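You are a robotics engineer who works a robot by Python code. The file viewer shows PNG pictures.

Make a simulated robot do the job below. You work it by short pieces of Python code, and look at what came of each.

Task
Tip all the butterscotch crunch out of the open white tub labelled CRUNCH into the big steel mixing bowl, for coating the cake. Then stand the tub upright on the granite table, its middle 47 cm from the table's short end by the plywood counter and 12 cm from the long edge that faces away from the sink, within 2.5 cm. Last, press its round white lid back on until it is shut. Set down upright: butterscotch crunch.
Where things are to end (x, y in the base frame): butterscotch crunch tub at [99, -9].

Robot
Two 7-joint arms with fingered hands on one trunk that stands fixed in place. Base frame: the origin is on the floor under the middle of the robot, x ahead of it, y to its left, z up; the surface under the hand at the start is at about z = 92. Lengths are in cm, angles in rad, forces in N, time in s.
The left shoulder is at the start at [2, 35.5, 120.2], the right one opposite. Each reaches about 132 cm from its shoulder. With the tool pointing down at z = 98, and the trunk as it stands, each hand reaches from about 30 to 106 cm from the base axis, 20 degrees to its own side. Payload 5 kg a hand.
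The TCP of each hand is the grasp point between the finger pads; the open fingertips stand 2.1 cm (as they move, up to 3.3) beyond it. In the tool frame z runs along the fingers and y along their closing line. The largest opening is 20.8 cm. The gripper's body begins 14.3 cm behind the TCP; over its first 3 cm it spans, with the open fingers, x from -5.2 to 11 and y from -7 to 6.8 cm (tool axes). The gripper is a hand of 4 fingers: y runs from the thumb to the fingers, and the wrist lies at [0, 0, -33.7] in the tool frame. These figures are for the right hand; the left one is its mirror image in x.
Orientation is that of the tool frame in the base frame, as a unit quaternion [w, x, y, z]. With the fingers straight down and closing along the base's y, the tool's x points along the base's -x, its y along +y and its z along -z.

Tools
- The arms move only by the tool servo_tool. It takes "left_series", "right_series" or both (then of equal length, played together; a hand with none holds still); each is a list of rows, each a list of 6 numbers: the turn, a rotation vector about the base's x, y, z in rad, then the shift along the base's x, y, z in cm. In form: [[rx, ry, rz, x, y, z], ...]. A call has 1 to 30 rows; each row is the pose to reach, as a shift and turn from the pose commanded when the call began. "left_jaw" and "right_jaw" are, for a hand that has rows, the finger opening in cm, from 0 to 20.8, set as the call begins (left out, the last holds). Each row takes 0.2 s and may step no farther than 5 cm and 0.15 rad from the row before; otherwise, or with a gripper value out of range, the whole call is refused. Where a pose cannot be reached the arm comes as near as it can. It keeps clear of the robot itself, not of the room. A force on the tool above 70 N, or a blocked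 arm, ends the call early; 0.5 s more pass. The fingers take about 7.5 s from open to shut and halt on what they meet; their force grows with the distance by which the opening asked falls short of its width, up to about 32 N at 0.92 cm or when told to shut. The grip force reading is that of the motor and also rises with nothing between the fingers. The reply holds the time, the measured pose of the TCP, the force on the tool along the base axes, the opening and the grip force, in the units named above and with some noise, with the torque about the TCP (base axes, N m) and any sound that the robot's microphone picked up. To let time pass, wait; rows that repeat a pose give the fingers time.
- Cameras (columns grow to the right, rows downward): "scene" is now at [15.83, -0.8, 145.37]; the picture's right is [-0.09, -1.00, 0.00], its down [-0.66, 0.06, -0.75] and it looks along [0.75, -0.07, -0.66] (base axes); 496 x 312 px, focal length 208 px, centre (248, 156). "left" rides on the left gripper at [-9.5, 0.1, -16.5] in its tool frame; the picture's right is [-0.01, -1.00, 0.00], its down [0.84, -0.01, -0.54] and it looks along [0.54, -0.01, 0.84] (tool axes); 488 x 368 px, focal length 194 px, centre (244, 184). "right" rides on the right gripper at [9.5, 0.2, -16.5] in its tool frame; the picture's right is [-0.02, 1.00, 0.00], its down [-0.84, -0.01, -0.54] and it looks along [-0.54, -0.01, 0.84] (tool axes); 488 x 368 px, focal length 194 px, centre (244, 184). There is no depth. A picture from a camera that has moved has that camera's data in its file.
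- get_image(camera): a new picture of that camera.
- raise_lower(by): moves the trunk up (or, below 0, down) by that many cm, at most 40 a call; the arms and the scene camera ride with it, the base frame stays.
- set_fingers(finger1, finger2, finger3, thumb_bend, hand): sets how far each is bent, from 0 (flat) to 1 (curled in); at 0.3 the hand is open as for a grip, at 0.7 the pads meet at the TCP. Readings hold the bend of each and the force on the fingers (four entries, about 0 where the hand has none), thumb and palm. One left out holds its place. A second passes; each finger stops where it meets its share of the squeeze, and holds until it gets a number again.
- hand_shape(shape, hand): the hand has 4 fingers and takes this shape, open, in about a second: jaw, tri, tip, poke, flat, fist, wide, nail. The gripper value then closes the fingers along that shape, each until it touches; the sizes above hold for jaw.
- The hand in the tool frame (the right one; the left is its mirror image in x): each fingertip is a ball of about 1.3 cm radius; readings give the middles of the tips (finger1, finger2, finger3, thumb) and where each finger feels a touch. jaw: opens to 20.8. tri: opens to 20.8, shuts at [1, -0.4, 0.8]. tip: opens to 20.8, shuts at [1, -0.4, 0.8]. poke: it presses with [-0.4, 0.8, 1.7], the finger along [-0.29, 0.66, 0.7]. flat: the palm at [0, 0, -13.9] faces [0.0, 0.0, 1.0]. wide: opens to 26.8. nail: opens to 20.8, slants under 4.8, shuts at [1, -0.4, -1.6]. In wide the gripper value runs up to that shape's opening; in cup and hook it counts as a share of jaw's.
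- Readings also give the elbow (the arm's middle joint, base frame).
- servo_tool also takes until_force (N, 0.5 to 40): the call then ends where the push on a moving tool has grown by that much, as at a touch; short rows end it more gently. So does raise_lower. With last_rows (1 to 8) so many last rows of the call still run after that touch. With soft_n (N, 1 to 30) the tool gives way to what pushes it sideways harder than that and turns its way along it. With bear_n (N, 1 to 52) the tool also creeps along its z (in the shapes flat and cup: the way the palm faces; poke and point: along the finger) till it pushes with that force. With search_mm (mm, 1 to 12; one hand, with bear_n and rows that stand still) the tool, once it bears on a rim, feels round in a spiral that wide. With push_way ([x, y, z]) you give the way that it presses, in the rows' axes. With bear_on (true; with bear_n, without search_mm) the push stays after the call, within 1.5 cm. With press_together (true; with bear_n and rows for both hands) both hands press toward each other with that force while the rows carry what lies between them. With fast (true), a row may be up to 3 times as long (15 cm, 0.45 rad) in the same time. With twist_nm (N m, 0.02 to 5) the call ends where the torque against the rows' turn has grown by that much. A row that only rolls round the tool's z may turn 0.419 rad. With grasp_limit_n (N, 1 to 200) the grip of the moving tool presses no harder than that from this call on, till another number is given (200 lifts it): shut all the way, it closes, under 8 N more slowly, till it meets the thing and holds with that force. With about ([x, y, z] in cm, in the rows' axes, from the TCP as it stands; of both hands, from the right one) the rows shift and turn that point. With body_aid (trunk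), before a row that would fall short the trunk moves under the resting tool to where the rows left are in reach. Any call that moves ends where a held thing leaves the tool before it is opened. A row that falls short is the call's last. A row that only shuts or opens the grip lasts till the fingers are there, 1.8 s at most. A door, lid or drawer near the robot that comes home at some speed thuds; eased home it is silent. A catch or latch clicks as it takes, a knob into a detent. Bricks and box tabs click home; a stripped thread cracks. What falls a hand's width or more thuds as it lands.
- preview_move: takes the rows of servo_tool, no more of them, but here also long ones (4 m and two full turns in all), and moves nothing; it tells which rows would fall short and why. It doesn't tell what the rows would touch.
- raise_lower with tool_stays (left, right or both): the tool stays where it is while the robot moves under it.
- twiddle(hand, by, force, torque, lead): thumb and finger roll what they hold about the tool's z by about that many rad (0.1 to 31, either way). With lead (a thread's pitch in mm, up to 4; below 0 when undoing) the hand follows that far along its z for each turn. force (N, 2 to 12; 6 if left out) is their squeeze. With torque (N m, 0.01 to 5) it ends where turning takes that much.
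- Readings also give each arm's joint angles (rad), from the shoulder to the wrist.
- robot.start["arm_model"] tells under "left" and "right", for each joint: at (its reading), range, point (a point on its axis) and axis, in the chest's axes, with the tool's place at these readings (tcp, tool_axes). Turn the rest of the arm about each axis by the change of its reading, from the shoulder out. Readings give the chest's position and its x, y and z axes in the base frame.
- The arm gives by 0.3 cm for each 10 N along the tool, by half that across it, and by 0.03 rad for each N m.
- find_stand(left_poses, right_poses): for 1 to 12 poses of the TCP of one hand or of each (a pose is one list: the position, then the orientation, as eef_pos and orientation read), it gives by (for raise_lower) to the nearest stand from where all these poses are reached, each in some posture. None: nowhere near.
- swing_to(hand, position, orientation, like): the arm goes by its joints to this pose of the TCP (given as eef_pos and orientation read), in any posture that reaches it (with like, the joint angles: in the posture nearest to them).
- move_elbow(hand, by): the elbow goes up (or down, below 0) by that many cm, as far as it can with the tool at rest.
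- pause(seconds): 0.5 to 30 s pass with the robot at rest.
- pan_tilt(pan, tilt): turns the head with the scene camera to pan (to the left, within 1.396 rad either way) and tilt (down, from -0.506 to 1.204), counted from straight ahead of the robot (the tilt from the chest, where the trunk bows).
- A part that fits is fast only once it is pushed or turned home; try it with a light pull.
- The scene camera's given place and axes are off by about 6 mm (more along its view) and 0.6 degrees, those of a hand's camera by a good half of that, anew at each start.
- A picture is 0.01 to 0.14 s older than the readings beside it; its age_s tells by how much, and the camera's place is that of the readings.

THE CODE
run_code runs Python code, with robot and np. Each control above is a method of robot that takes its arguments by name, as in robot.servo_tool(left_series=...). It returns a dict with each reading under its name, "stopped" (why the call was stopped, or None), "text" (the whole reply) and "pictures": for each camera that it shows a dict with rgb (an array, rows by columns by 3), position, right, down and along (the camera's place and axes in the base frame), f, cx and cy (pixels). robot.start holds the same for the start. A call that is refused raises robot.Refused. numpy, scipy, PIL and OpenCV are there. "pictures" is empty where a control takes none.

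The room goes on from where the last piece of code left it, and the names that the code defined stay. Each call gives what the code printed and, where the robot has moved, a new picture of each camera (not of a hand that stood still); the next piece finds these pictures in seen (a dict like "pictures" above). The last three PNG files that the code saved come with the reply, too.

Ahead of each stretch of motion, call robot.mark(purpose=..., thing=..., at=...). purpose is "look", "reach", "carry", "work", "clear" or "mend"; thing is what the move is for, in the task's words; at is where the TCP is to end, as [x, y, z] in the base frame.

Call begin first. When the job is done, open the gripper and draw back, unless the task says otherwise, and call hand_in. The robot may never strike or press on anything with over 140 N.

Request:
begin()

```text
The code runs in /workdir/runs/start0.
time_s: 0.0
left_eef_pos: [59.73, 31.58, 135.21]
left_orientation: [0.001, -0.032, 1.0, 0.0]
left_contact_force: [0.1, -0.1, 0.0]
left_moment: [0.01, 0.0, -0.01]
left_gripper_width: 20.79
left_finger_force: 0.1
left_shape: jaw
left_bend: [0.3, 0.3, 0.3, 0.3]
left_finger forces: [0.0, 0.0, 0.0, 0.0, 0.1, 0.1]
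left_fingertips: [[-2.96, 11.71, 0.84], [2.9, 11.6, 0.75], [2.92, -11.71, 0.81], [-2.87, -11.74, 0.84]]
left_joint angles: [2.269, 0.682, -1.567, 1.541, -1.004, 2.007, -0.52]
left_elbow: [34.22, 65.11, 146.85]
right_eef_pos: [44.94, -12.79, 131.58]
right_orientation: [0.0, -0.03, 1.0, 0.001]
right_contact_force: [-0.8, 0.5, -0.1]
right_moment: [0.0, 0.01, -0.01]
right_gripper_width: 20.78
right_finger_force: 0.1
right_shape: jaw
right_bend: [0.3, 0.3, 0.3, 0.3]
right_finger forces: [0.1, 0.0, 0.1, 0.0, 0.1, 0.0]
right_fingertips: [[2.9, 11.6, 0.96], [-2.88, 11.61, 0.92], [-2.88, -11.59, 0.85], [2.83, -11.63, 0.84]]
right_joint angles: [2.482, 0.508, -1.696, 1.819, -0.723, 1.696, 2.824]
right_elbow: [31.06, -56.86, 156.37]
trunk travel left (down, up): [-58.0, 4.1]
chest position: [0.13, 0.09, 120.28]
chest axes: [[1.0, 0.0, -0.0006], [0.0, 1.0, 0.0], [0.0006, 0.0, 1.0]]
head pan, tilt: [-0.091, 0.723]
at 0 s; pictures: scene, right, left
```

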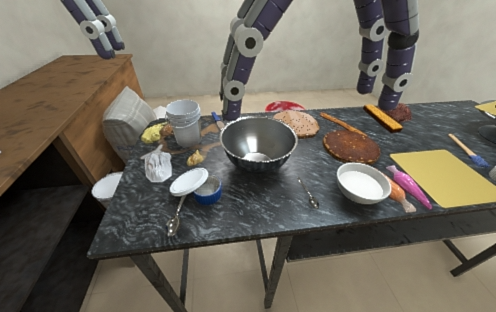

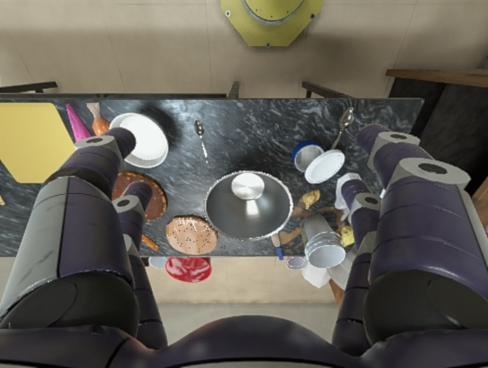

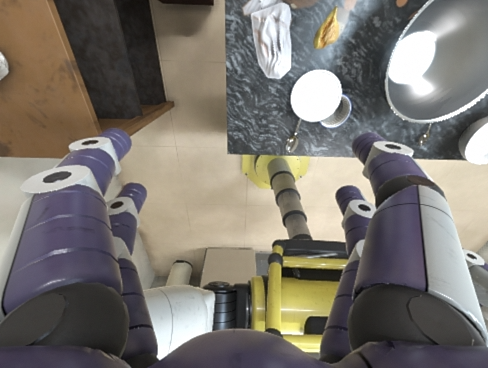

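```python
from PIL import Image
import os
print(os.getcwd())
st=robot.start
print(st.keys())
for k,p in st['pictures'].items():
    print(k,{a:b for a,b in p.items() if a!='rgb'})
    im=Image.fromarray(p['rgb']); im.resize((im.width*3,im.height*3),Image.LANCZOS).save(f'{k}0.png')
print(st['arm_model'])
```

```text
/workdir/runs/start0
dict_keys(['stopped', 'text', 'time_s', 'left_eef_pos', 'left_orientation', 'left_contact_force', 'left_moment', 'left_gripper_width', 'left_finger_force', 'left_shape', 'left_bend', 'left_finger forces', 'left_fingertips', 'left_joint angles', 'left_elbow', 'right_eef_pos', 'right_orientation', 'right_contact_force', 'right_moment', 'right_gripper_width', 'right_finger_force', 'right_shape', 'right_bend', 'right_finger forces', 'right_fingertips', 'right_joint angles', 'right_elbow', 'trunk travel left (down, up)', 'chest position', 'chest axes', 'head pan, tilt', 'pictures', 'arm_model'])
scene {'position': array([ 15.83,  -0.8 , 145.37]), 'right': array([-0.0908, -0.9959,  0.    ]), 'down': array([-0.6587,  0.0601, -0.75  ]), 'along': array([ 0.7469, -0.0681, -0.6614]), 'f': 208.0, 'cx': 248.0, 'cy': 156.0, 'age_s': 0.043}
right {'position': array([ 35.46, -13.32, 148.07]), 'right': array([-0.0447,  0.999 ,  0.0017]), 'down': array([0.8412, 0.0367, 0.5394]), 'along': array([ 0.5388,  0.0256, -0.842 ]), 'f': 194.3, 'cx': 244.0, 'cy': 184.0, 'age_s': 0.048}
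left {'position': array([ 69.1 ,  32.13, 151.74]), 'right': array([ 7.730e-02, -9.971e-01,  2.000e-04]), 'down': array([-0.8406, -0.0651,  0.5378]), 'along': array([-0.5361, -0.0417, -0.8432]), 'f': 194.3, 'cx': 244.0, 'cy': 184.0, 'age_s': 0.022}
{'left': {'at': [2.2698, 0.68277, -1.56643, 1.542, -1.00374, 2.00748, -0.52028], 'range': [[-1.15192, 2.96706], [-0.40143, 2.56563], [-2.56563, 2.56563], [0.03491, 2.51327], [-2.86234, 2.86234], [-2.00713, 2.00713], [-3.00197, 3.00197]], 'point': [[2.0, 26.86, 0.0], [2.0, 35.53, 0.0], [11.08, 45.18, 7.63], [34.05, 64.8, 26.96], [43.69, 55.83, 35.14], [59.6, 31.6, 48.69], [59.6, 31.6, 43.19]], 'axis': [[0.0, -1.0, 0.0], [-0.6434, 0.0, 0.7655], [-0.594, -0.6309, -0.4992], [0.6455, -0.0033, -0.7638], [-0.4971, 0.7573, -0.4235], [0.8358, 0.549, 0.0006], [-0.0008, 0.0002, 1.0]], 'slides': [False, False, False, False, False, False, False], 'tcp': [59.62, 31.6, 14.97], 'tool_axes': [[-0.9981, -0.0609, -0.0008], [-0.0609, 0.9981, -0.0002], [0.0008, -0.0002, -1.0]]}, 'right': {'at': [2.48256, 0.50841, -1.69646, 1.81811, -0.72326, 1.69629, 2.82447], 'range': [[-1.15192, 2.96706], [-0.40143, 2.56563], [-2.56563, 2.56563], [0.03491, 2.51327], [-2.86234, 2.86234], [-2.00713, 2.00713], [-3.00197, 3.00197]], 'point': [[2.0, -26.86, 0.0], [2.0, -35.53, 0.0], [10.18, -42.97, 10.56], [30.73, -57.12, 36.33], [36.81, -43.64, 41.0], [44.86, -12.95, 45.05], [44.87, -12.94, 39.55]], 'axis': [[0.0, -1.0, 0.0], [0.7906, 0.0, -0.6123], [0.5349, -0.4868, 0.6906], [-0.747, 0.1095, 0.6557], [0.2518, 0.9594, 0.1267], [-0.9672, 0.254, -0.0009], [0.0013, 0.0013, -1.0]], 'slides': [False, False, False, False, False, False, False], 'tcp': [44.9, -12.91, 11.34], 'tool_axes': [[-0.9982, -0.0602, -0.0014], [-0.0602, 0.9982, 0.0012], [0.0013, 0.0013, -1.0]]}}
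at 0 s; pictures: scene0.png, right0.png, left0.png
```

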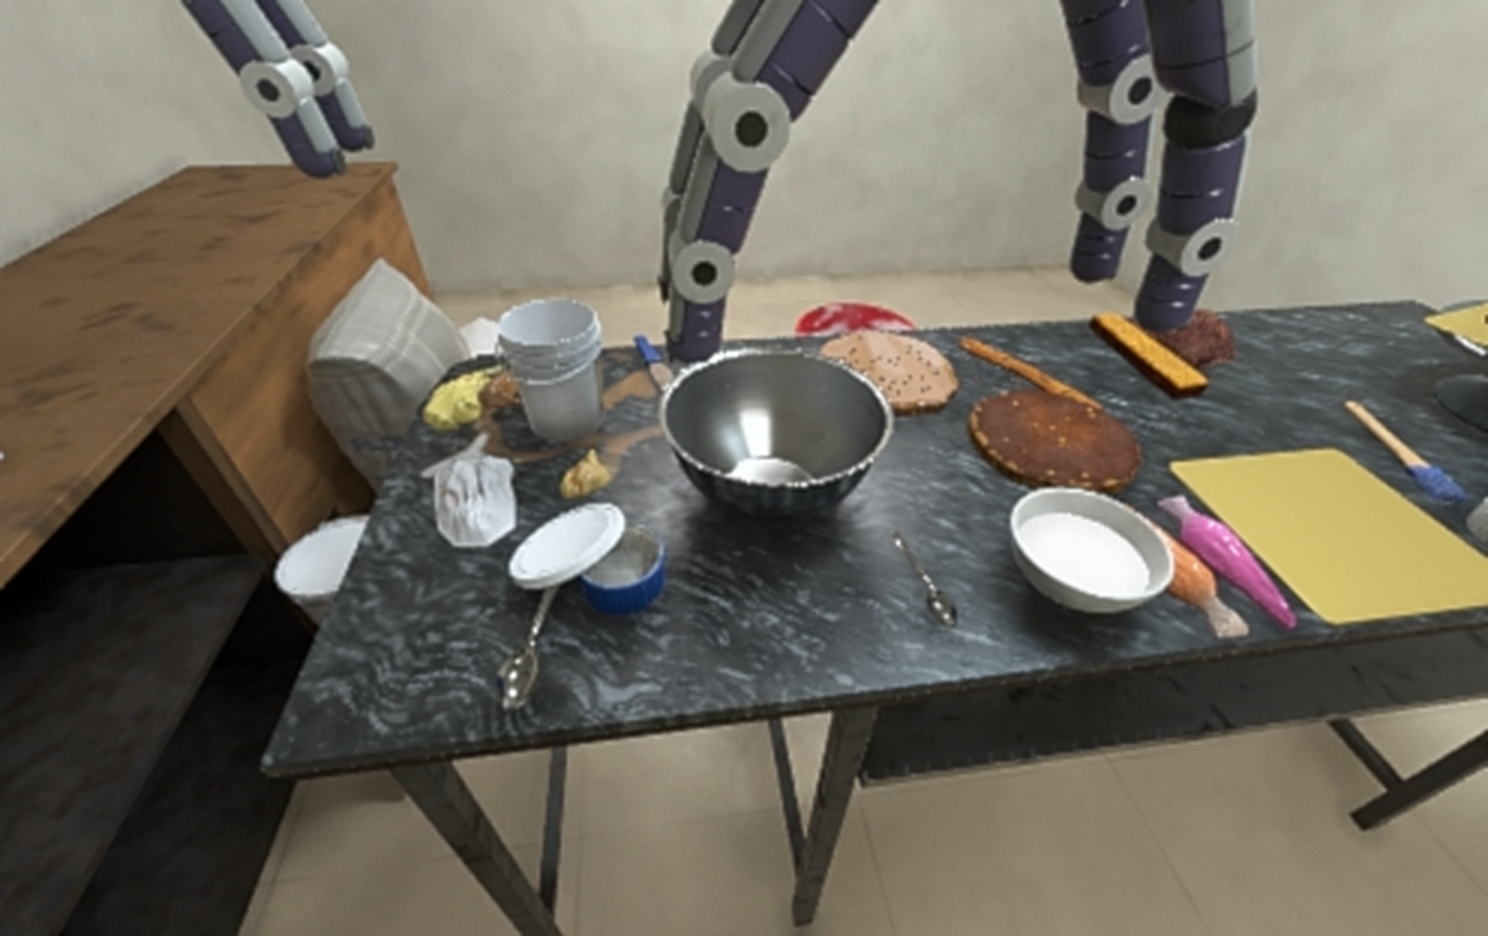

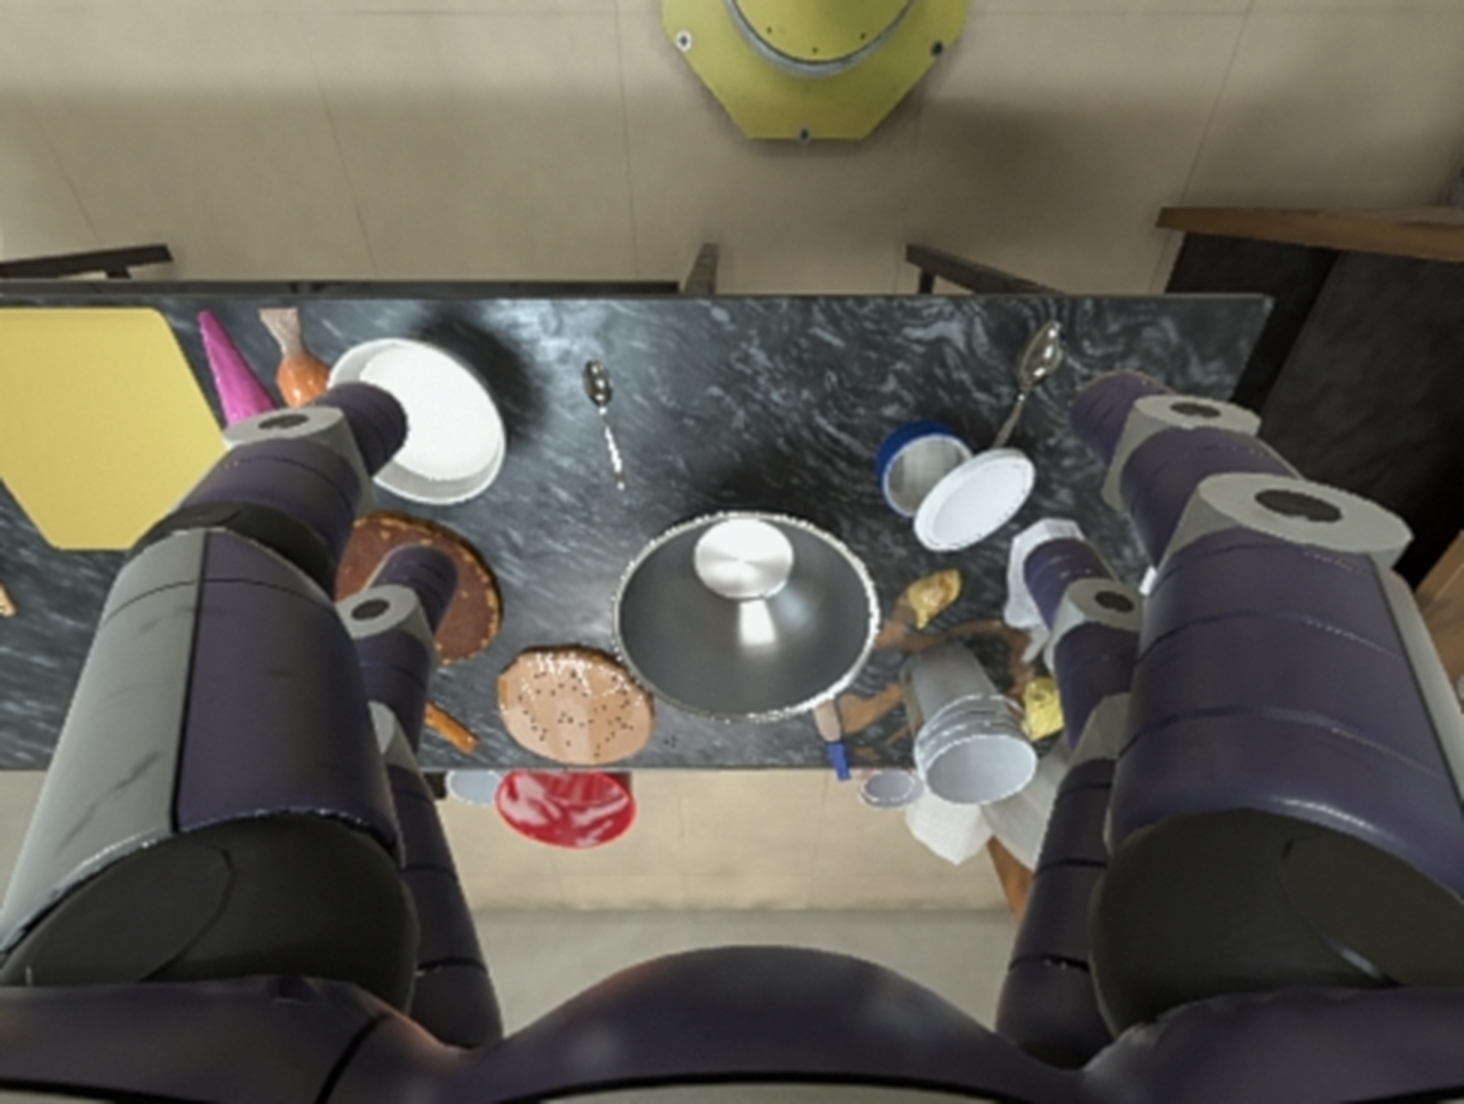

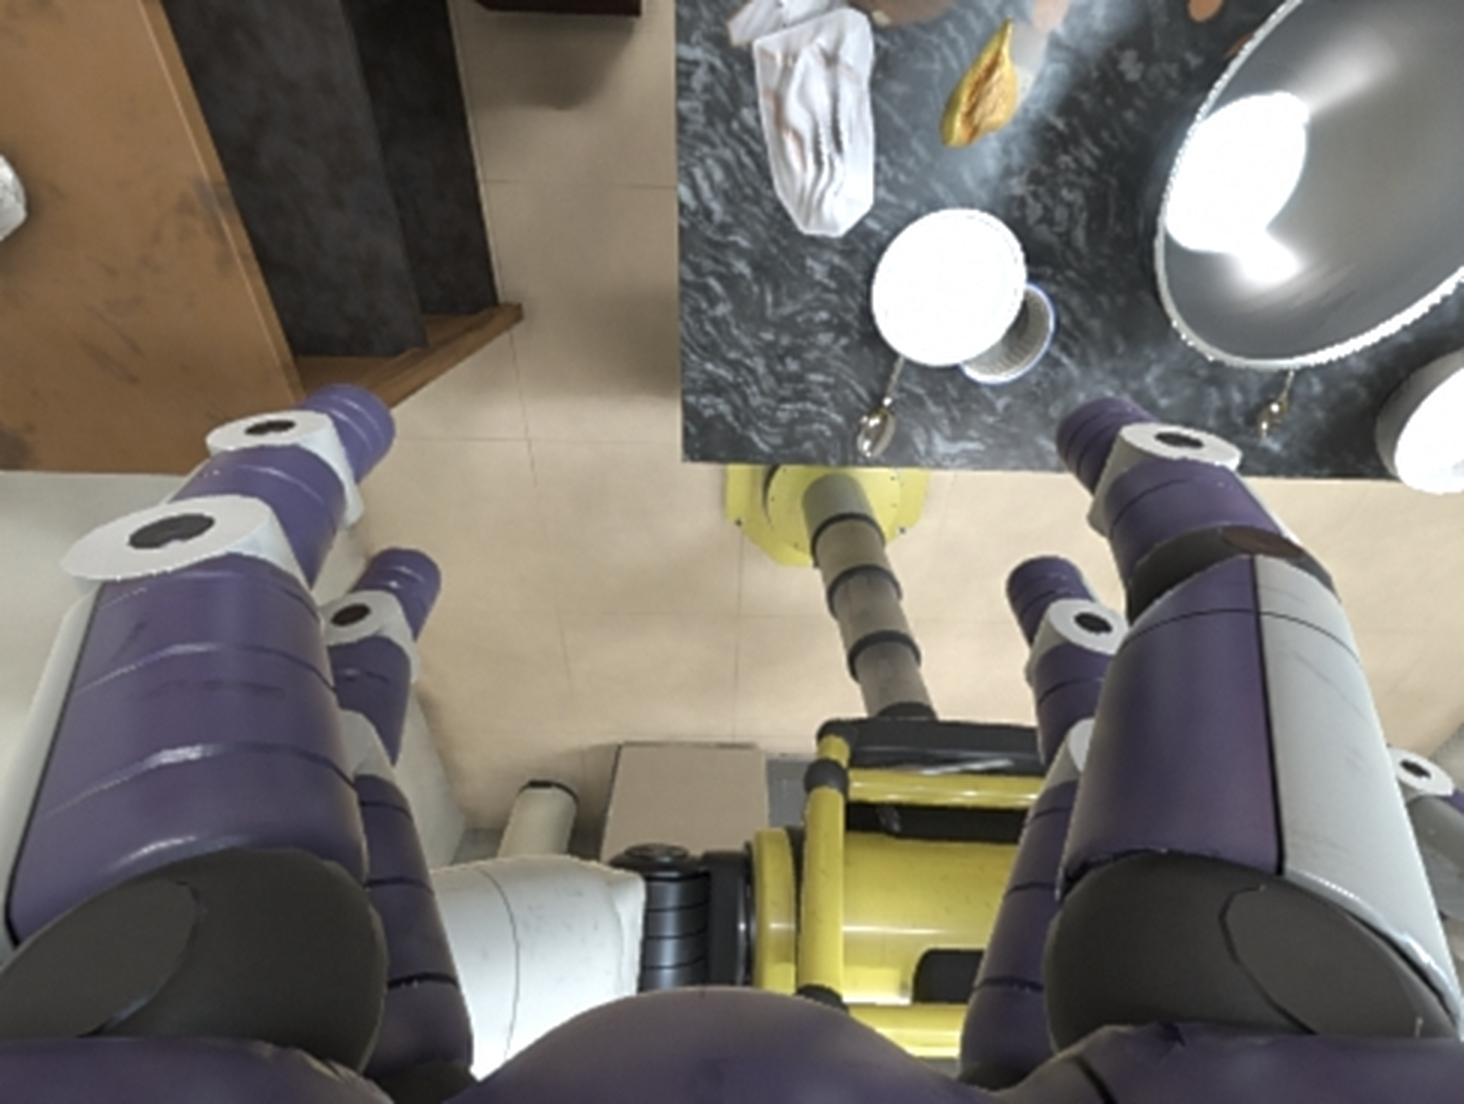

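```python
import cv2
from scipy.spatial.transform import Rotation as Rot
def grab(cam,n=6):
    ims=[]
    for i in range(n):
        r=robot.get_image(camera=cam)
        p=r['pictures'][cam]
        ims.append(p['rgb'].astype(float))
    p=dict(p); p['rgb']=np.clip(np.mean(ims,0),0,255).astype(np.uint8)
    return p
def crop(p,x0,y0,x1,y1,s,name,grid=True,pts=None,lines=None,gamma=1.0):
    a=p['rgb'][y0:y1,x0:x1]
    if gamma!=1.0: a=(255*(a/255.)**gamma).astype(np.uint8)
    a=cv2.resize(a,None,fx=s,fy=s,interpolation=cv2.INTER_CUBIC).copy()
    if grid:
        step=10 if s>=6 else 20
        for x in range((x0//step+1)*step,x1,step):
            X=int((x-x0)*s); cv2.line(a,(X,0),(X,8),(255,255,0),1); cv2.putText(a,str(x),(X-12,20),0,0.4,(255,255,0),1)
        for y in range((y0//step+1)*step,y1,step):
            Y=int((y-y0)*s); cv2.line(a,(0,Y),(8,Y),(255,255,0),1); cv2.putText(a,str(y),(10,Y+4),0,0.4,(255,255,0),1)
    if pts is not None:
        for u,v in pts: cv2.circle(a,(int((u-x0)*s),int((v-y0)*s)),2,(255,0,0),-1)
    if lines is not None:
        cols=[(255,0,0),(0,255,0),(0,120,255),(255,0,255),(255,160,0),(0,255,255)]
        for i,L in enumerate(lines):
            q=((np.array(L)-[x0,y0])*s*16).astype(np.int32)
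            cv2.polylines(a,[q],False,cols[i%6],1,cv2.LINE_AA,4)
    Image.fromarray(a).save(name)
def ray(p,u,v):
    d=p['along']+p['right']*(u-p['cx'])/p['f']+p['down']*(v-p['cy'])/p['f']
    return d/np.linalg.norm(d)
def onz(p,u,v,z):
    d=ray(p,u,v); return p['position']+d*(z-p['position'][2])/d[2]
def proj(p,X):
    X=np.atleast_2d(X)-p['position']
    z=X@p['along']
    return np.stack([p['cx']+p['f']*(X@p['right'])/z,p['cy']+p['f']*(X@p['down'])/z],1)
def tri(*obs):
    A=np.zeros((3,3));b=np.zeros(3)
    for p,u,v in obs:
        d=ray(p,u,v);M=np.eye(3)-np.outer(d,d);A+=M;b+=M@p['position']
    X=np.linalg.solve(A,b)
    return X,[np.round(proj(p,X)[0]-[u,v],1) for p,u,v in obs]
S0=grab('scene');R0=grab('right');L0=grab('left')
r=robot.get_image(camera='scene'); print(r['text'])
crop(S0,130,85,240,160,12,'a.png');crop(R0,280,190,380,290,10,'b.png');crop(S0,155,155,235,240,12,'c.png')
```

```text
taken
at 0 s; pictures: a.png, b.png, c.png
```

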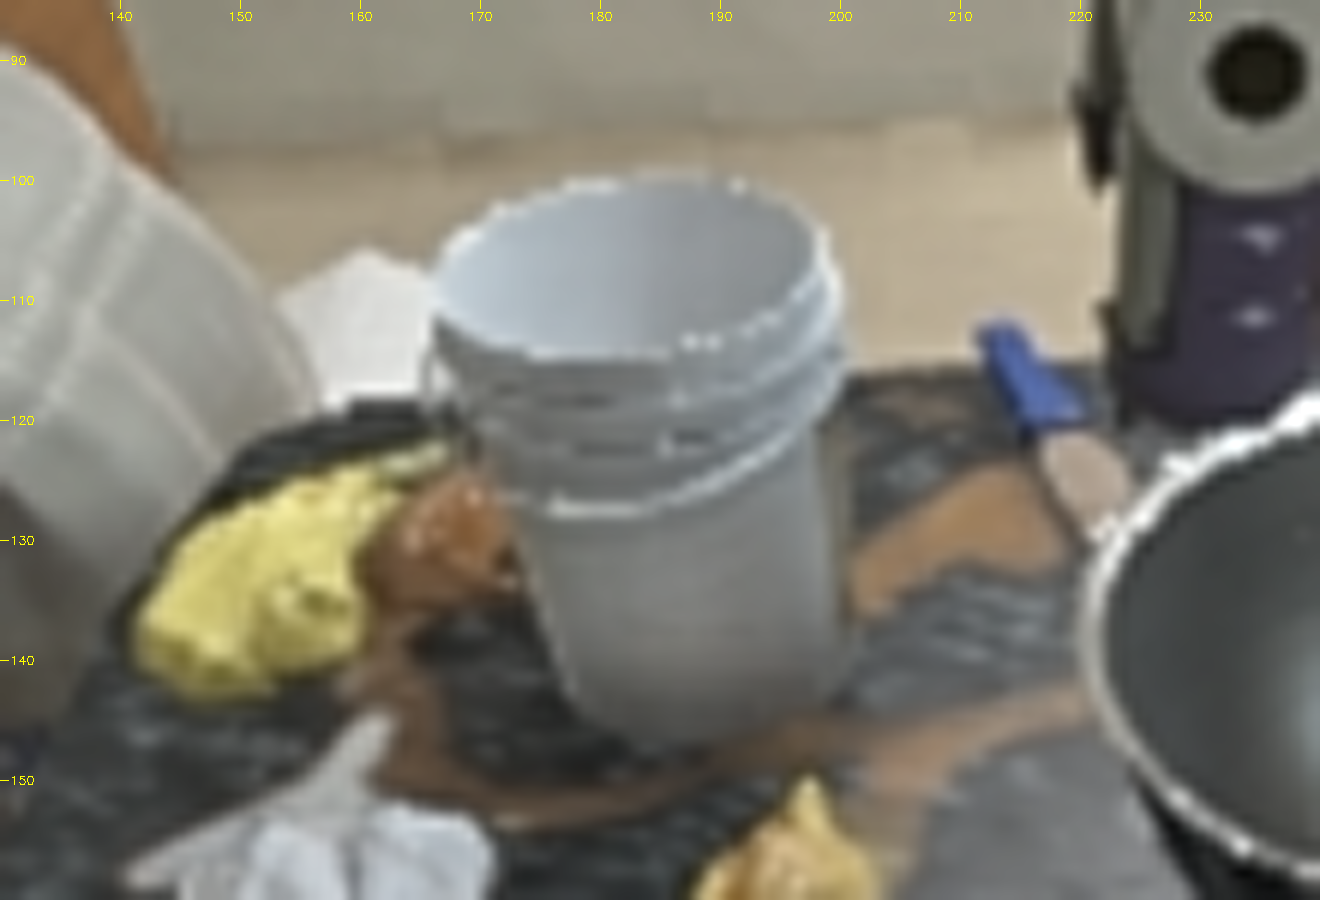

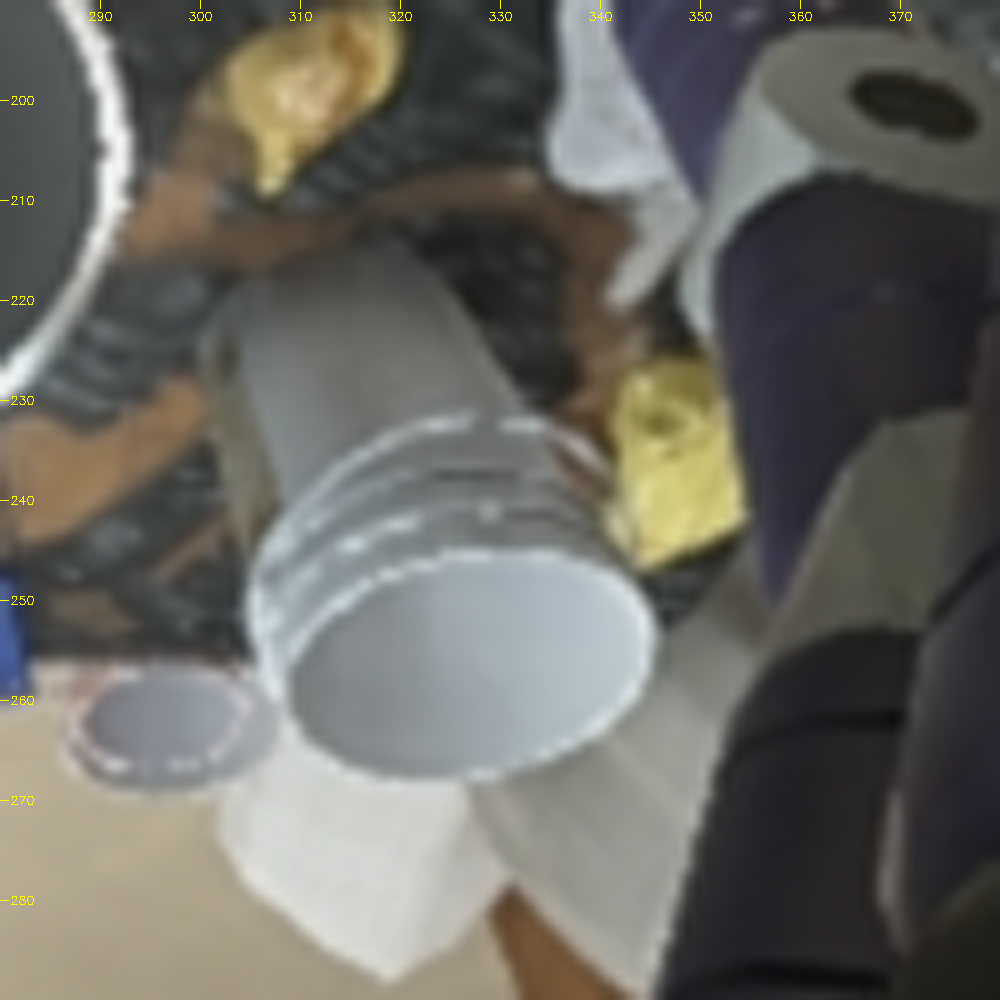

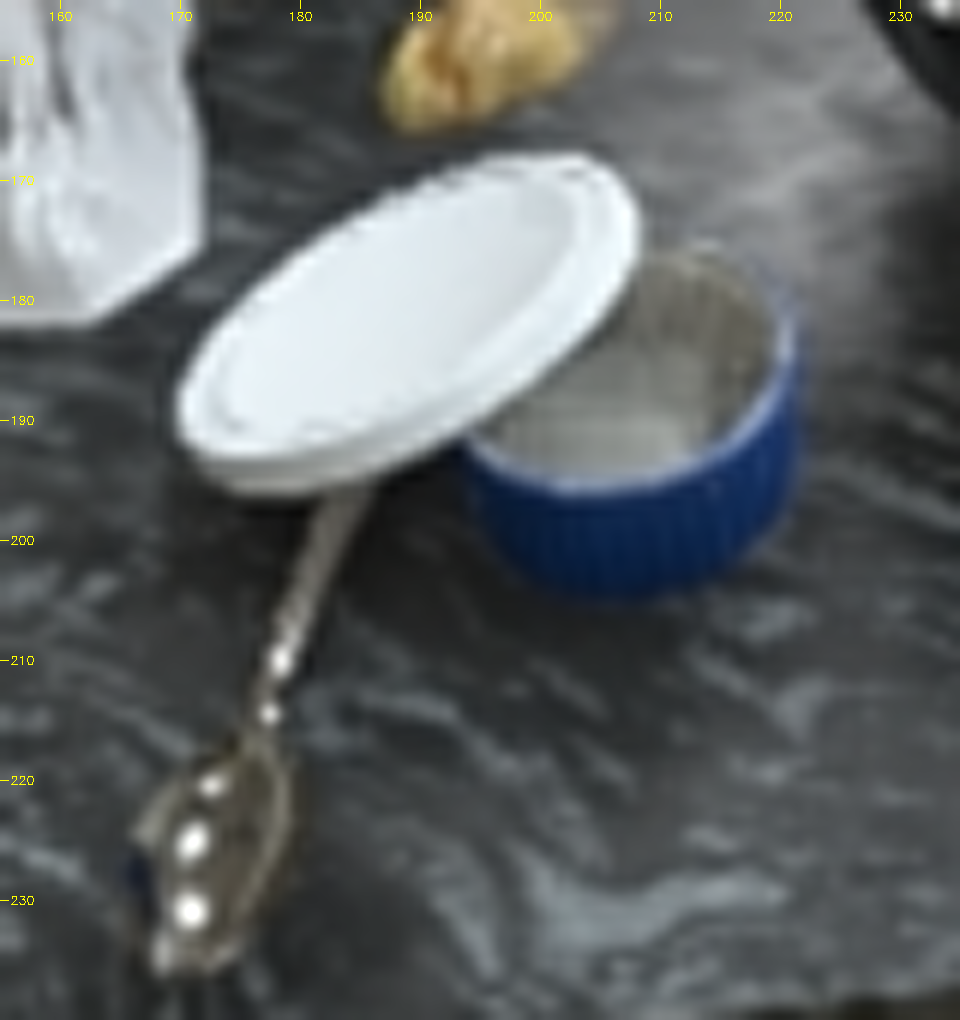

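```python
crop(R0,285,95,365,195,11,'a.png');crop(L0,275,55,365,160,10,'b.png',gamma=1.5);crop(S0,210,100,330,215,9,'c.png')
```

```text
at 0 s; pictures: a.png, b.png, c.png
```

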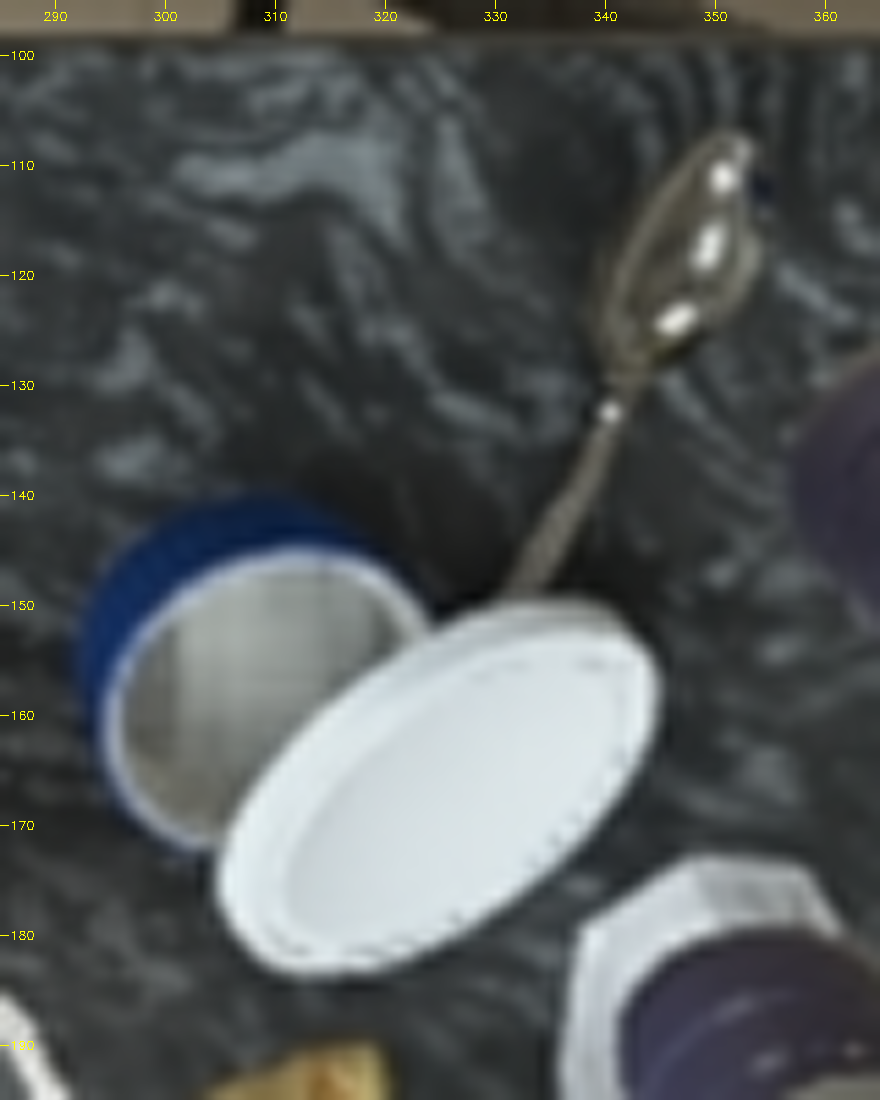

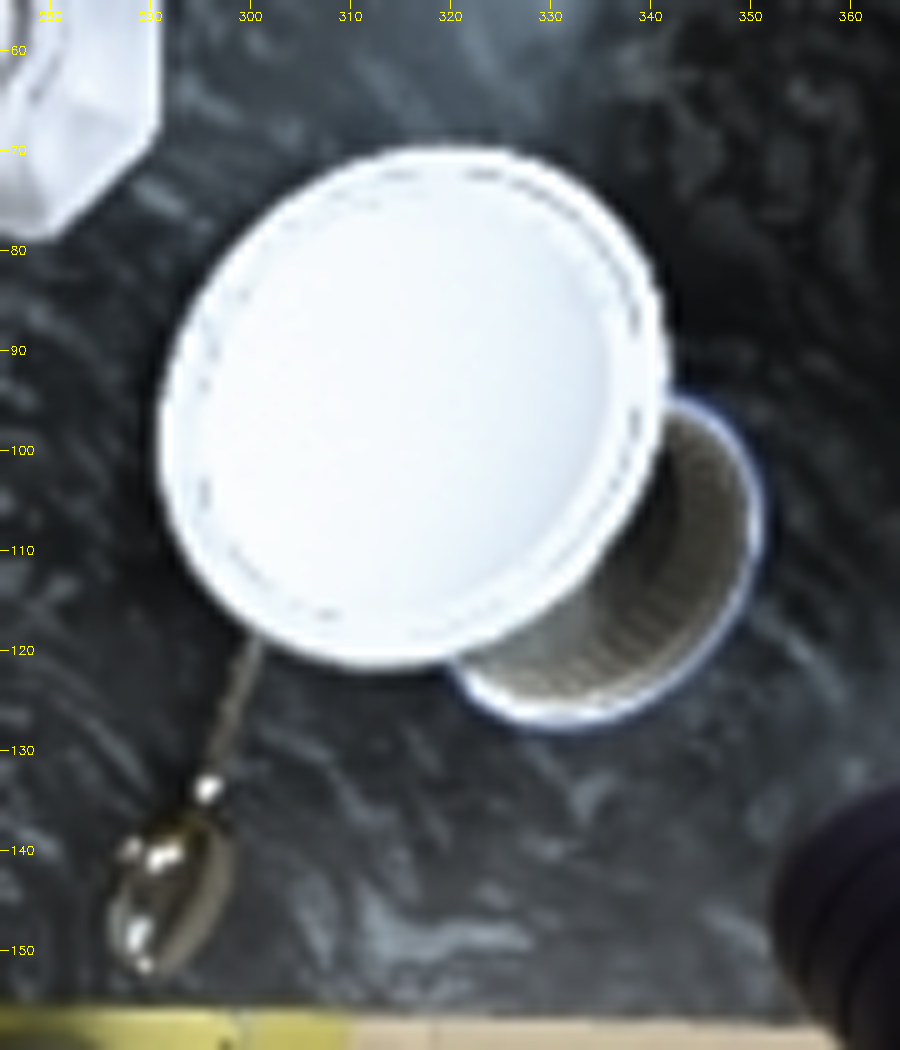

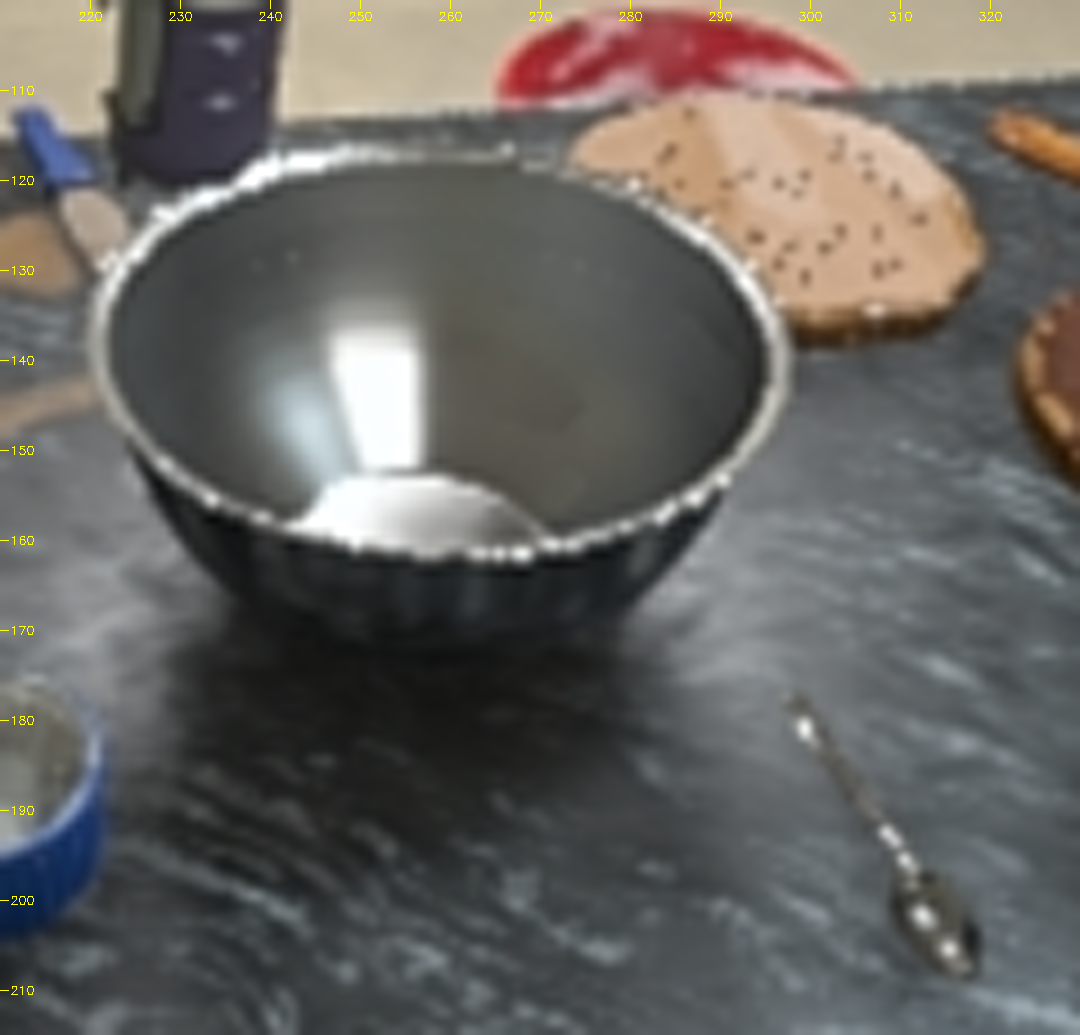

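```python
from scipy.optimize import least_squares
print('corner',tri((S0,261/3,764/3),(R0,1274/3,296/3),(L0,683/3,461/3)))
print('marking tip',tri((S0,220.5,229),(R0,301,110),(L0,328,149)))
print('spoon tip',tri((S0,170,236),(R0,352,107),(L0,290,152.6)))
def circ(c,r,n=(0,0,1),N=180):
    n=np.array(n,float);n/=np.linalg.norm(n)
    a=np.cross(n,[1,0,0] if abs(n[0])<.9 else [0,1,0]);a/=np.linalg.norm(a);b=np.cross(n,a)
    t=np.linspace(0,2*np.pi,N+1)[:,None]
    return np.array(c)+r*(np.cos(t)*a+np.sin(t)*b)
def dpoly(P,q):
    A=P[:-1];B=P[1:];d=B-A
    out=[]
    for x in np.atleast_2d(q):
        t=np.clip(((x-A)*d).sum(1)/((d*d).sum(1)+1e-12),0,1)
        out.append(np.min(np.linalg.norm(A+t[:,None]*d-x,axis=1)))
    return np.array(out)
def fitc(obs,x0,tilt=False,fixz=None,fixr=None):
    def unpack(x):
        c=[x[0],x[1],x[2] if fixz is None else fixz];r=x[3] if fixr is None else fixr
        n=(x[4],x[5],1) if tilt else (0,0,1)
        return c,r,n
    def f(x):
        c,r,n=unpack(x)
        return np.concatenate([dpoly(proj(p,circ(c,r,n)),np.array(q)) for p,q in obs])
    s=least_squares(f,x0)
    return np.round(s.x,2),round(float(np.sqrt(np.mean(s.fun**2))),2)
def cp(x0,y0,s,pts): return np.array(pts)/s+[x0,y0]
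tubS=cp(130,85,12,[(432,290),(470,230),(590,182),(680,172),(760,188),(826,250),(780,315),(690,347),(590,360),(500,348)])
tubR=cp(280,190,10,[(285,690),(330,615),(420,563),(530,546),(620,570),(658,635),(610,715),(520,768),(420,781),(330,757)])
print('tub rim',fitc([(S0,tubS),(R0,tubR)],[88,18,106,6]))
bowlS=cp(210,100,9,[(88,340),(130,245),(280,158),(430,146),(630,180),(750,265),(793,365),(730,485),(530,561),(350,548),(205,503),(120,430)])
bowlR=np.array([(613,612),(650,545),(745,512),(840,545),(880,612),(840,690),(745,722),(650,685)])/3
bowlL=np.array([(1155,260),(1190,345),(1280,369),(1400,330),(1190,130),(1250,40)])/3
print('bowl',fitc([(S0,bowlS),(R0,bowlR),(L0,bowlL)],[75,-10,104,13]))
ramS=cp(155,155,12,[(465,440),(520,482),(600,493),(700,470),(770,410),(797,330),(770,268),(705,241)])
ramR=cp(285,95,11,[(100,720),(130,630),(200,570),(300,545),(390,575),(430,625),(130,810),(200,850)])
ramL=cp(275,55,10,[(680,393),(740,430),(766,510),(740,610),(660,695),(560,728),(480,703)])
print('ram',fitc([(S0,ramS),(R0,ramR),(L0,ramL)],[58,8,97,4.5]))
def rect(p,z,x0=35,x1=120,y0=-60,y1=50,s=8):
    X,Y=np.meshgrid(np.arange(x1,x0,-1/s),np.arange(y1,y0,-1/s),indexing='ij')
    uv=proj(p,np.stack([X.ravel(),Y.ravel(),np.full(X.size,z)],1)).astype(np.float32)-0.5
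    a=cv2.remap(p['rgb'],uv[:,0].reshape(X.shape),uv[:,1].reshape(X.shape),cv2.INTER_CUBIC)
    for x in range(int(np.ceil(x0/10))*10,x1,10):
        cv2.line(a,(0,int((x1-x)*s)),(a.shape[1],int((x1-x)*s)),(255,255,0),1);cv2.putText(a,str(x),(2,int((x1-x)*s)-2),0,.4,(255,0,0))
    for y in range(int(np.ceil(y0/10))*10,y1,10):
        cv2.line(a,(int((y1-y)*s),0),(int((y1-y)*s),a.shape[0]),(255,255,0),1);cv2.putText(a,str(y),(int((y1-y)*s)+2,12),0,.4,(255,0,0))
    return a
Image.fromarray(rect(S0,92)).save('a.png');Image.fromarray(rect(R0,92)).save('b.png');Image.fromarray(rect(L0,92)).save('c.png')
```

```text
corner (array([42.22171486, 36.065309  , 92.19179692]), [array([ 5.7, -0.5]), array([2.3, 0.7]), array([-1.8,  1.1])])
marking tip (array([46.54767662,  3.33511893, 91.93134813]), [array([ 2.7, -0.9]), array([1.1, 0.4]), array([-1.8,  0.4])])
spoon tip (array([44.84505744, 16.14241657, 93.70298132]), [array([ 3.8, -1.4]), array([0.9, 0.4]), array([-2.4,  1. ])])
tub rim (array([ 89.74,  17.15, 106.73,   6.09]), 0.69)
bowl (array([ 72.15, -10.12, 104.44,  12.82]), 1.26)
ram (array([59.23,  7.21, 96.38,  4.59]), 1.36)
at 0 s; pictures: a.png, b.png, c.png
```

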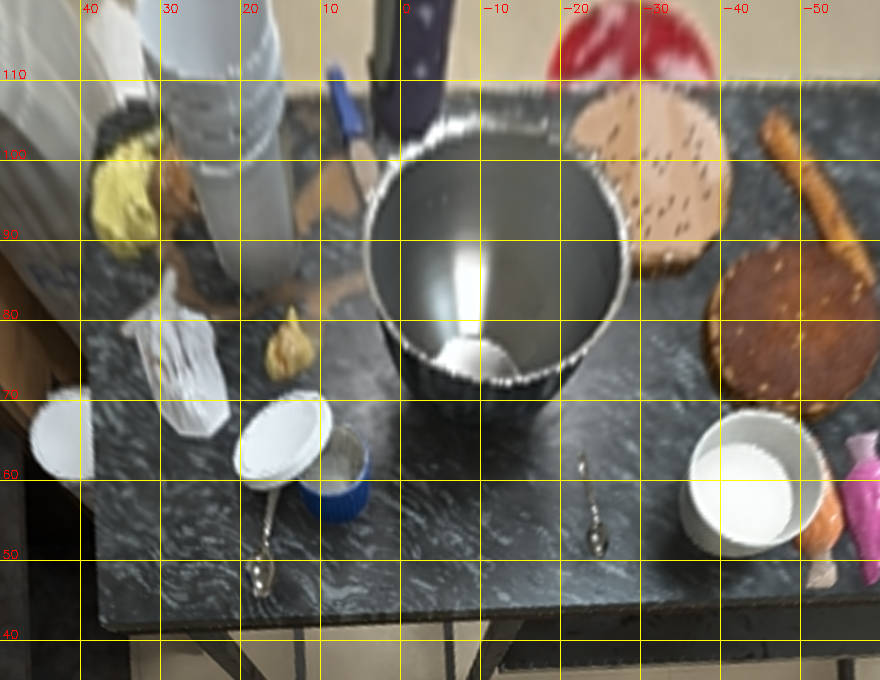

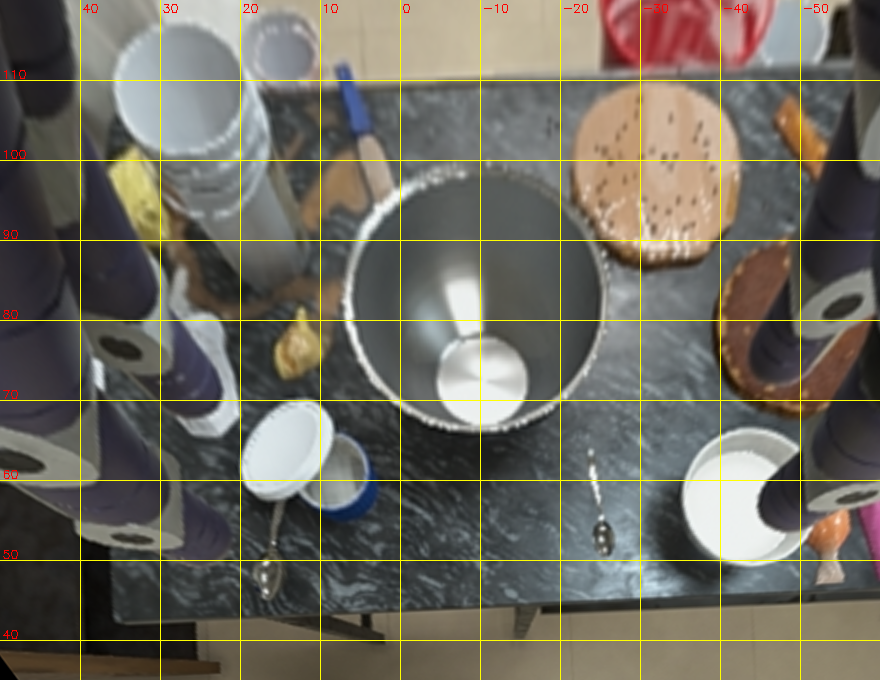

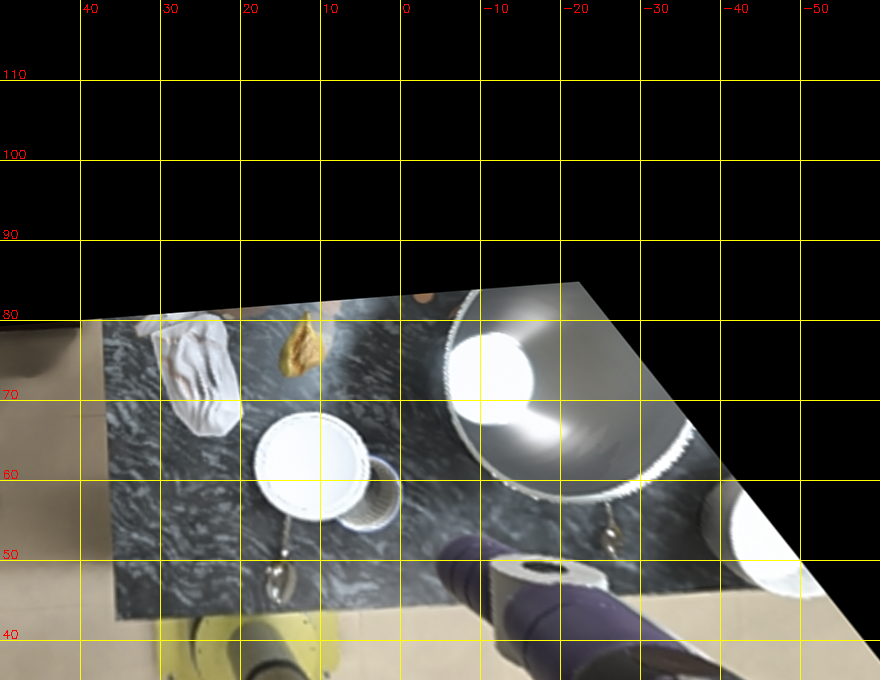

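```python
def rectg(p,z,x0,x1,y0,y1,s):
    X,Y=np.meshgrid(x0+np.arange(int((x1-x0)*s))/s,y0+np.arange(int((y1-y0)*s))/s,indexing='ij')
    P=np.stack([X.ravel(),Y.ravel(),np.full(X.size,z)],1)
    uv=proj(p,P).astype(np.float32)-0.5
    uv[((P-p['position'])@p['along'])<1]=-100
    g=cv2.cvtColor(p['rgb'],cv2.COLOR_RGB2GRAY).astype(np.float32)
    a=cv2.remap(g,uv[:,0].reshape(X.shape),uv[:,1].reshape(X.shape),cv2.INTER_CUBIC)
    rgb=p['rgb'].astype(int)
    m=((rgb[...,1]>=rgb[...,0]-3)&(rgb[...,2]-rgb[...,1]<18)&(g<190)).astype(np.uint8)
    m=cv2.medianBlur(m*255,5); m=cv2.erode(m,np.ones((3,3),np.uint8))
    mm=cv2.remap(m,uv[:,0].reshape(X.shape),uv[:,1].reshape(X.shape),cv2.INTER_NEAREST)>0
    mm&=(X>45-0.04*Y)&(X<108)&(Y<34)
    a=np.log(np.maximum(a,0)+10)
    a=cv2.GaussianBlur(a,(0,0),1.0)-cv2.GaussianBlur(a,(0,0),6)
    return a,mm
def matches(pa,pb,z,thr=0.75,s=5,h=15,w=12,step=15):
    box=(40,112,-60,38)
    A,ma=rectg(pa,z,*box,s);B,mb=rectg(pb,z,*box,s)
    out=[]
    for i in range(h+w,A.shape[0]-h-w-1,step):
        for j in range(h+w,A.shape[1]-h-w-1,step):
            if ma[i-h:i+h+1,j-h:j+h+1].mean()<0.995 or mb[i-h:i+h+1,j-h:j+h+1].mean()<0.97: continue
            c=cv2.matchTemplate(B[i-h-w:i+h+w+1,j-h-w:j+h+w+1],A[i-h:i+h+1,j-h:j+h+1],cv2.TM_CCOEFF_NORMED)
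            a,b=np.unravel_index(c.argmax(),c.shape)
            if c[a,b]<thr or a in(0,2*w) or b in (0,2*w): continue
            da=0.5*(c[a-1,b]-c[a+1,b])/(c[a-1,b]-2*c[a,b]+c[a+1,b]);db=0.5*(c[a,b-1]-c[a,b+1])/(c[a,b-1]-2*c[a,b]+c[a,b+1])
            Pa=np.array([box[0]+i/s,box[2]+j/s,z]);Pb=Pa+[(a-w+da)/s,(b-w+db)/s,0]
            out.append((proj(pa,Pa)[0],proj(pb,Pb)[0],Pa,Pb-Pa,c[a,b]))
    return out
def corr(p,d):
    M=np.stack([p['right'],p['down'],p['along']],1)
    M2=M@Rot.from_rotvec(d[:3]).as_matrix()
    q=dict(p);q['right'],q['down'],q['along']=M2.T;q['position']=p['position']+M@d[3:6]
    return q
views={'S0':('scene',S0),'R0':('right',R0),'L0':('left',L0)}
M={}
for a,b in[('S0','R0'),('S0','L0'),('R0','L0')]:
    M[a,b]=matches(views[a][1],views[b][1],92.5);print(a,b,len(M[a,b]))
idx={'scene':0,'right':6,'left':12}
def bundle(M,x0=None,zprior=None):
    def f(x):
        V={k:corr(p,x[idx[c]:idx[c]+6]) for k,(c,p) in views.items()}
        res=[]
        for (a,b),ms in M.items():
            for ua,ub,*_ in ms:
                res.extend((onz(V[a],*ua,x[18])-onz(V[b],*ub,x[18]))[:2]/0.12)
        res=np.array(res);res=np.sign(res)*np.sqrt(np.log1p(res**2))
        pr=np.concatenate([x[0:3]/0.007,x[3:6]/0.5,x[6:9]/0.004,x[9:12]/0.25,x[12:15]/0.004,x[15:18]/0.25])
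        if zprior: pr=np.append(pr,(x[18]-zprior[0])/zprior[1])
        return np.concatenate([res,pr])
    if x0 is None: x0=np.zeros(19);x0[18]=92.5
    s=least_squares(f,x0,x_scale=np.array(([.01]*3+[.5]*3)*3+[.5]))
    print('rms',np.sqrt(np.mean(s.fun**2)),'sd',np.round(np.sqrt(np.diag(np.linalg.inv(s.jac.T@s.jac))),3))
    return s.x
cal=bundle(M);np.set_printoptions(suppress=True,precision=3,linewidth=150);print(cal[:18].reshape(3,6),cal[18])
def C(p,c): return corr(p,cal[idx[c]:idx[c]+6])
S,R,L=C(S0,'scene'),C(R0,'right'),C(L0,'left')
print('corner',tri((S,261/3,764/3),(R,1274/3,296/3),(L,683/3,461/3)))
print('tub rim',fitc([(S,tubS),(R,tubR)],[88,18,106,6]))
print('bowl',fitc([(S,bowlS),(R,bowlR),(L,bowlL)],[75,-10,104,13]))
print('ram',fitc([(S,ramS),(R,ramR),(L,ramL)],[58,8,97,4.5]))
```

```text
S0 R0 53
S0 L0 23
R0 L0 10
rms 0.6692919674448768 sd [0.003 0.003 0.002 0.227 0.269 0.221 0.003 0.003 0.003 0.219 0.206 0.195
 0.003 0.003 0.003 0.227 0.216 0.214 0.456]
[[ 0.005  0.011 -0.009  0.135 -0.045  0.538]
 [ 0.     0.001  0.    -0.044  0.003  0.001]
 [-0.002 -0.002  0.001 -0.096  0.13  -0.013]] 92.30282820756676
corner (array([42.29 , 35.697, 92.183]), [array([0.4, 0.9]), array([0.4, 1. ]), array([0.1, 0.1])])
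tub rim (array([ 88.12,  16.1 , 107.79,   5.9 ]), 0.19)
bowl (array([ 72.13, -10.29, 104.59,  12.9 ]), 0.51)
ram (array([58.97,  6.86, 96.79,  4.42]), 0.26)
at 0 s; pictures: none, as the robot has not moved
```

```python
from scipy.spatial import ConvexHull
def hull(p,rings):
    uv=proj(p,np.concatenate(rings));h=ConvexHull(uv);P=uv[h.vertices];return np.vstack([P,P[:1]])
def outline(p,c0,rmin,rmax,N=48,skip=None):
    g=p['rgb'].astype(np.float32).min(2);out=[]
    for t in np.linspace(0,2*np.pi,N,endpoint=False):
        rr=np.arange(rmin,rmax,0.1);u=c0[0]+rr*np.cos(t);v=c0[1]+rr*np.sin(t)
        s=cv2.remap(g,(u-0.5).astype(np.float32)[None],(v-0.5).astype(np.float32)[None],cv2.INTER_CUBIC)[0]
        d=-np.gradient(cv2.GaussianBlur(s[None],(0,0),3)[0]);k=np.argmax(s<135)
        lo=max(k-15,0);k=lo+np.argmax(d[lo:k+25]);out.append((u[k],v[k]))
    return np.array(out)
lS=outline(S,(189,182),3,28);lR=outline(R,(325,167),3,30);lL=outline(L,(316,96),3,34)
def lidr(x):
    n=np.array([x[4],x[5],1]);n/=np.linalg.norm(n)
    return [circ(x[:3]+n*x[6]/2,x[3],n,72),circ(x[:3]-n*x[6]/2,x[3],n,72)]
def fitlid(obs,x0):
    s=least_squares(lambda x:np.concatenate([dpoly(hull(p,lidr(x)),q) for p,q in obs]),x0,loss='soft_l1',f_scale=0.3)
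    n=np.array([s.x[4],s.x[5],1]);n/=np.linalg.norm(n)
    print(s.x,np.sqrt(np.mean(s.fun**2)),'n',n,'tilt',np.degrees(np.arccos(n[2])),'az',np.degrees(np.arctan2(n[1],n[0])));return s.x
lx=fitlid([(S,lS),(R,lR),(L,lL)],np.array([62,12.5,96,6.2,.3,.5,1.2]))
tc=np.array([88.12,16.1])
rings=[circ([*tc,107.8],5.9),circ([*tc,92.3],5.0),circ([*tc,105.9],6.05),circ([*tc,104.0],6.05),circ([*tc,100],5.4)]
crop(S,150,90,220,160,13,'a.png',lines=[proj(S,r) for r in rings],gamma=.8);crop(R,290,205,360,275,13,'b.png',lines=[proj(R,r) for r in rings],gamma=.8)
crop(R,285,135,365,195,12,'c.png',pts=lR,lines=[proj(R,r) for r in lidr(lx)])
```

```text
[62.05  12.682 95.622  6.365  0.263  0.37   0.903] 2.42410923213727 n [0.239 0.337 0.911] tilt 24.416897063064873 az 54.6300488975053
at 0 s; pictures: a.png, b.png, c.png
```

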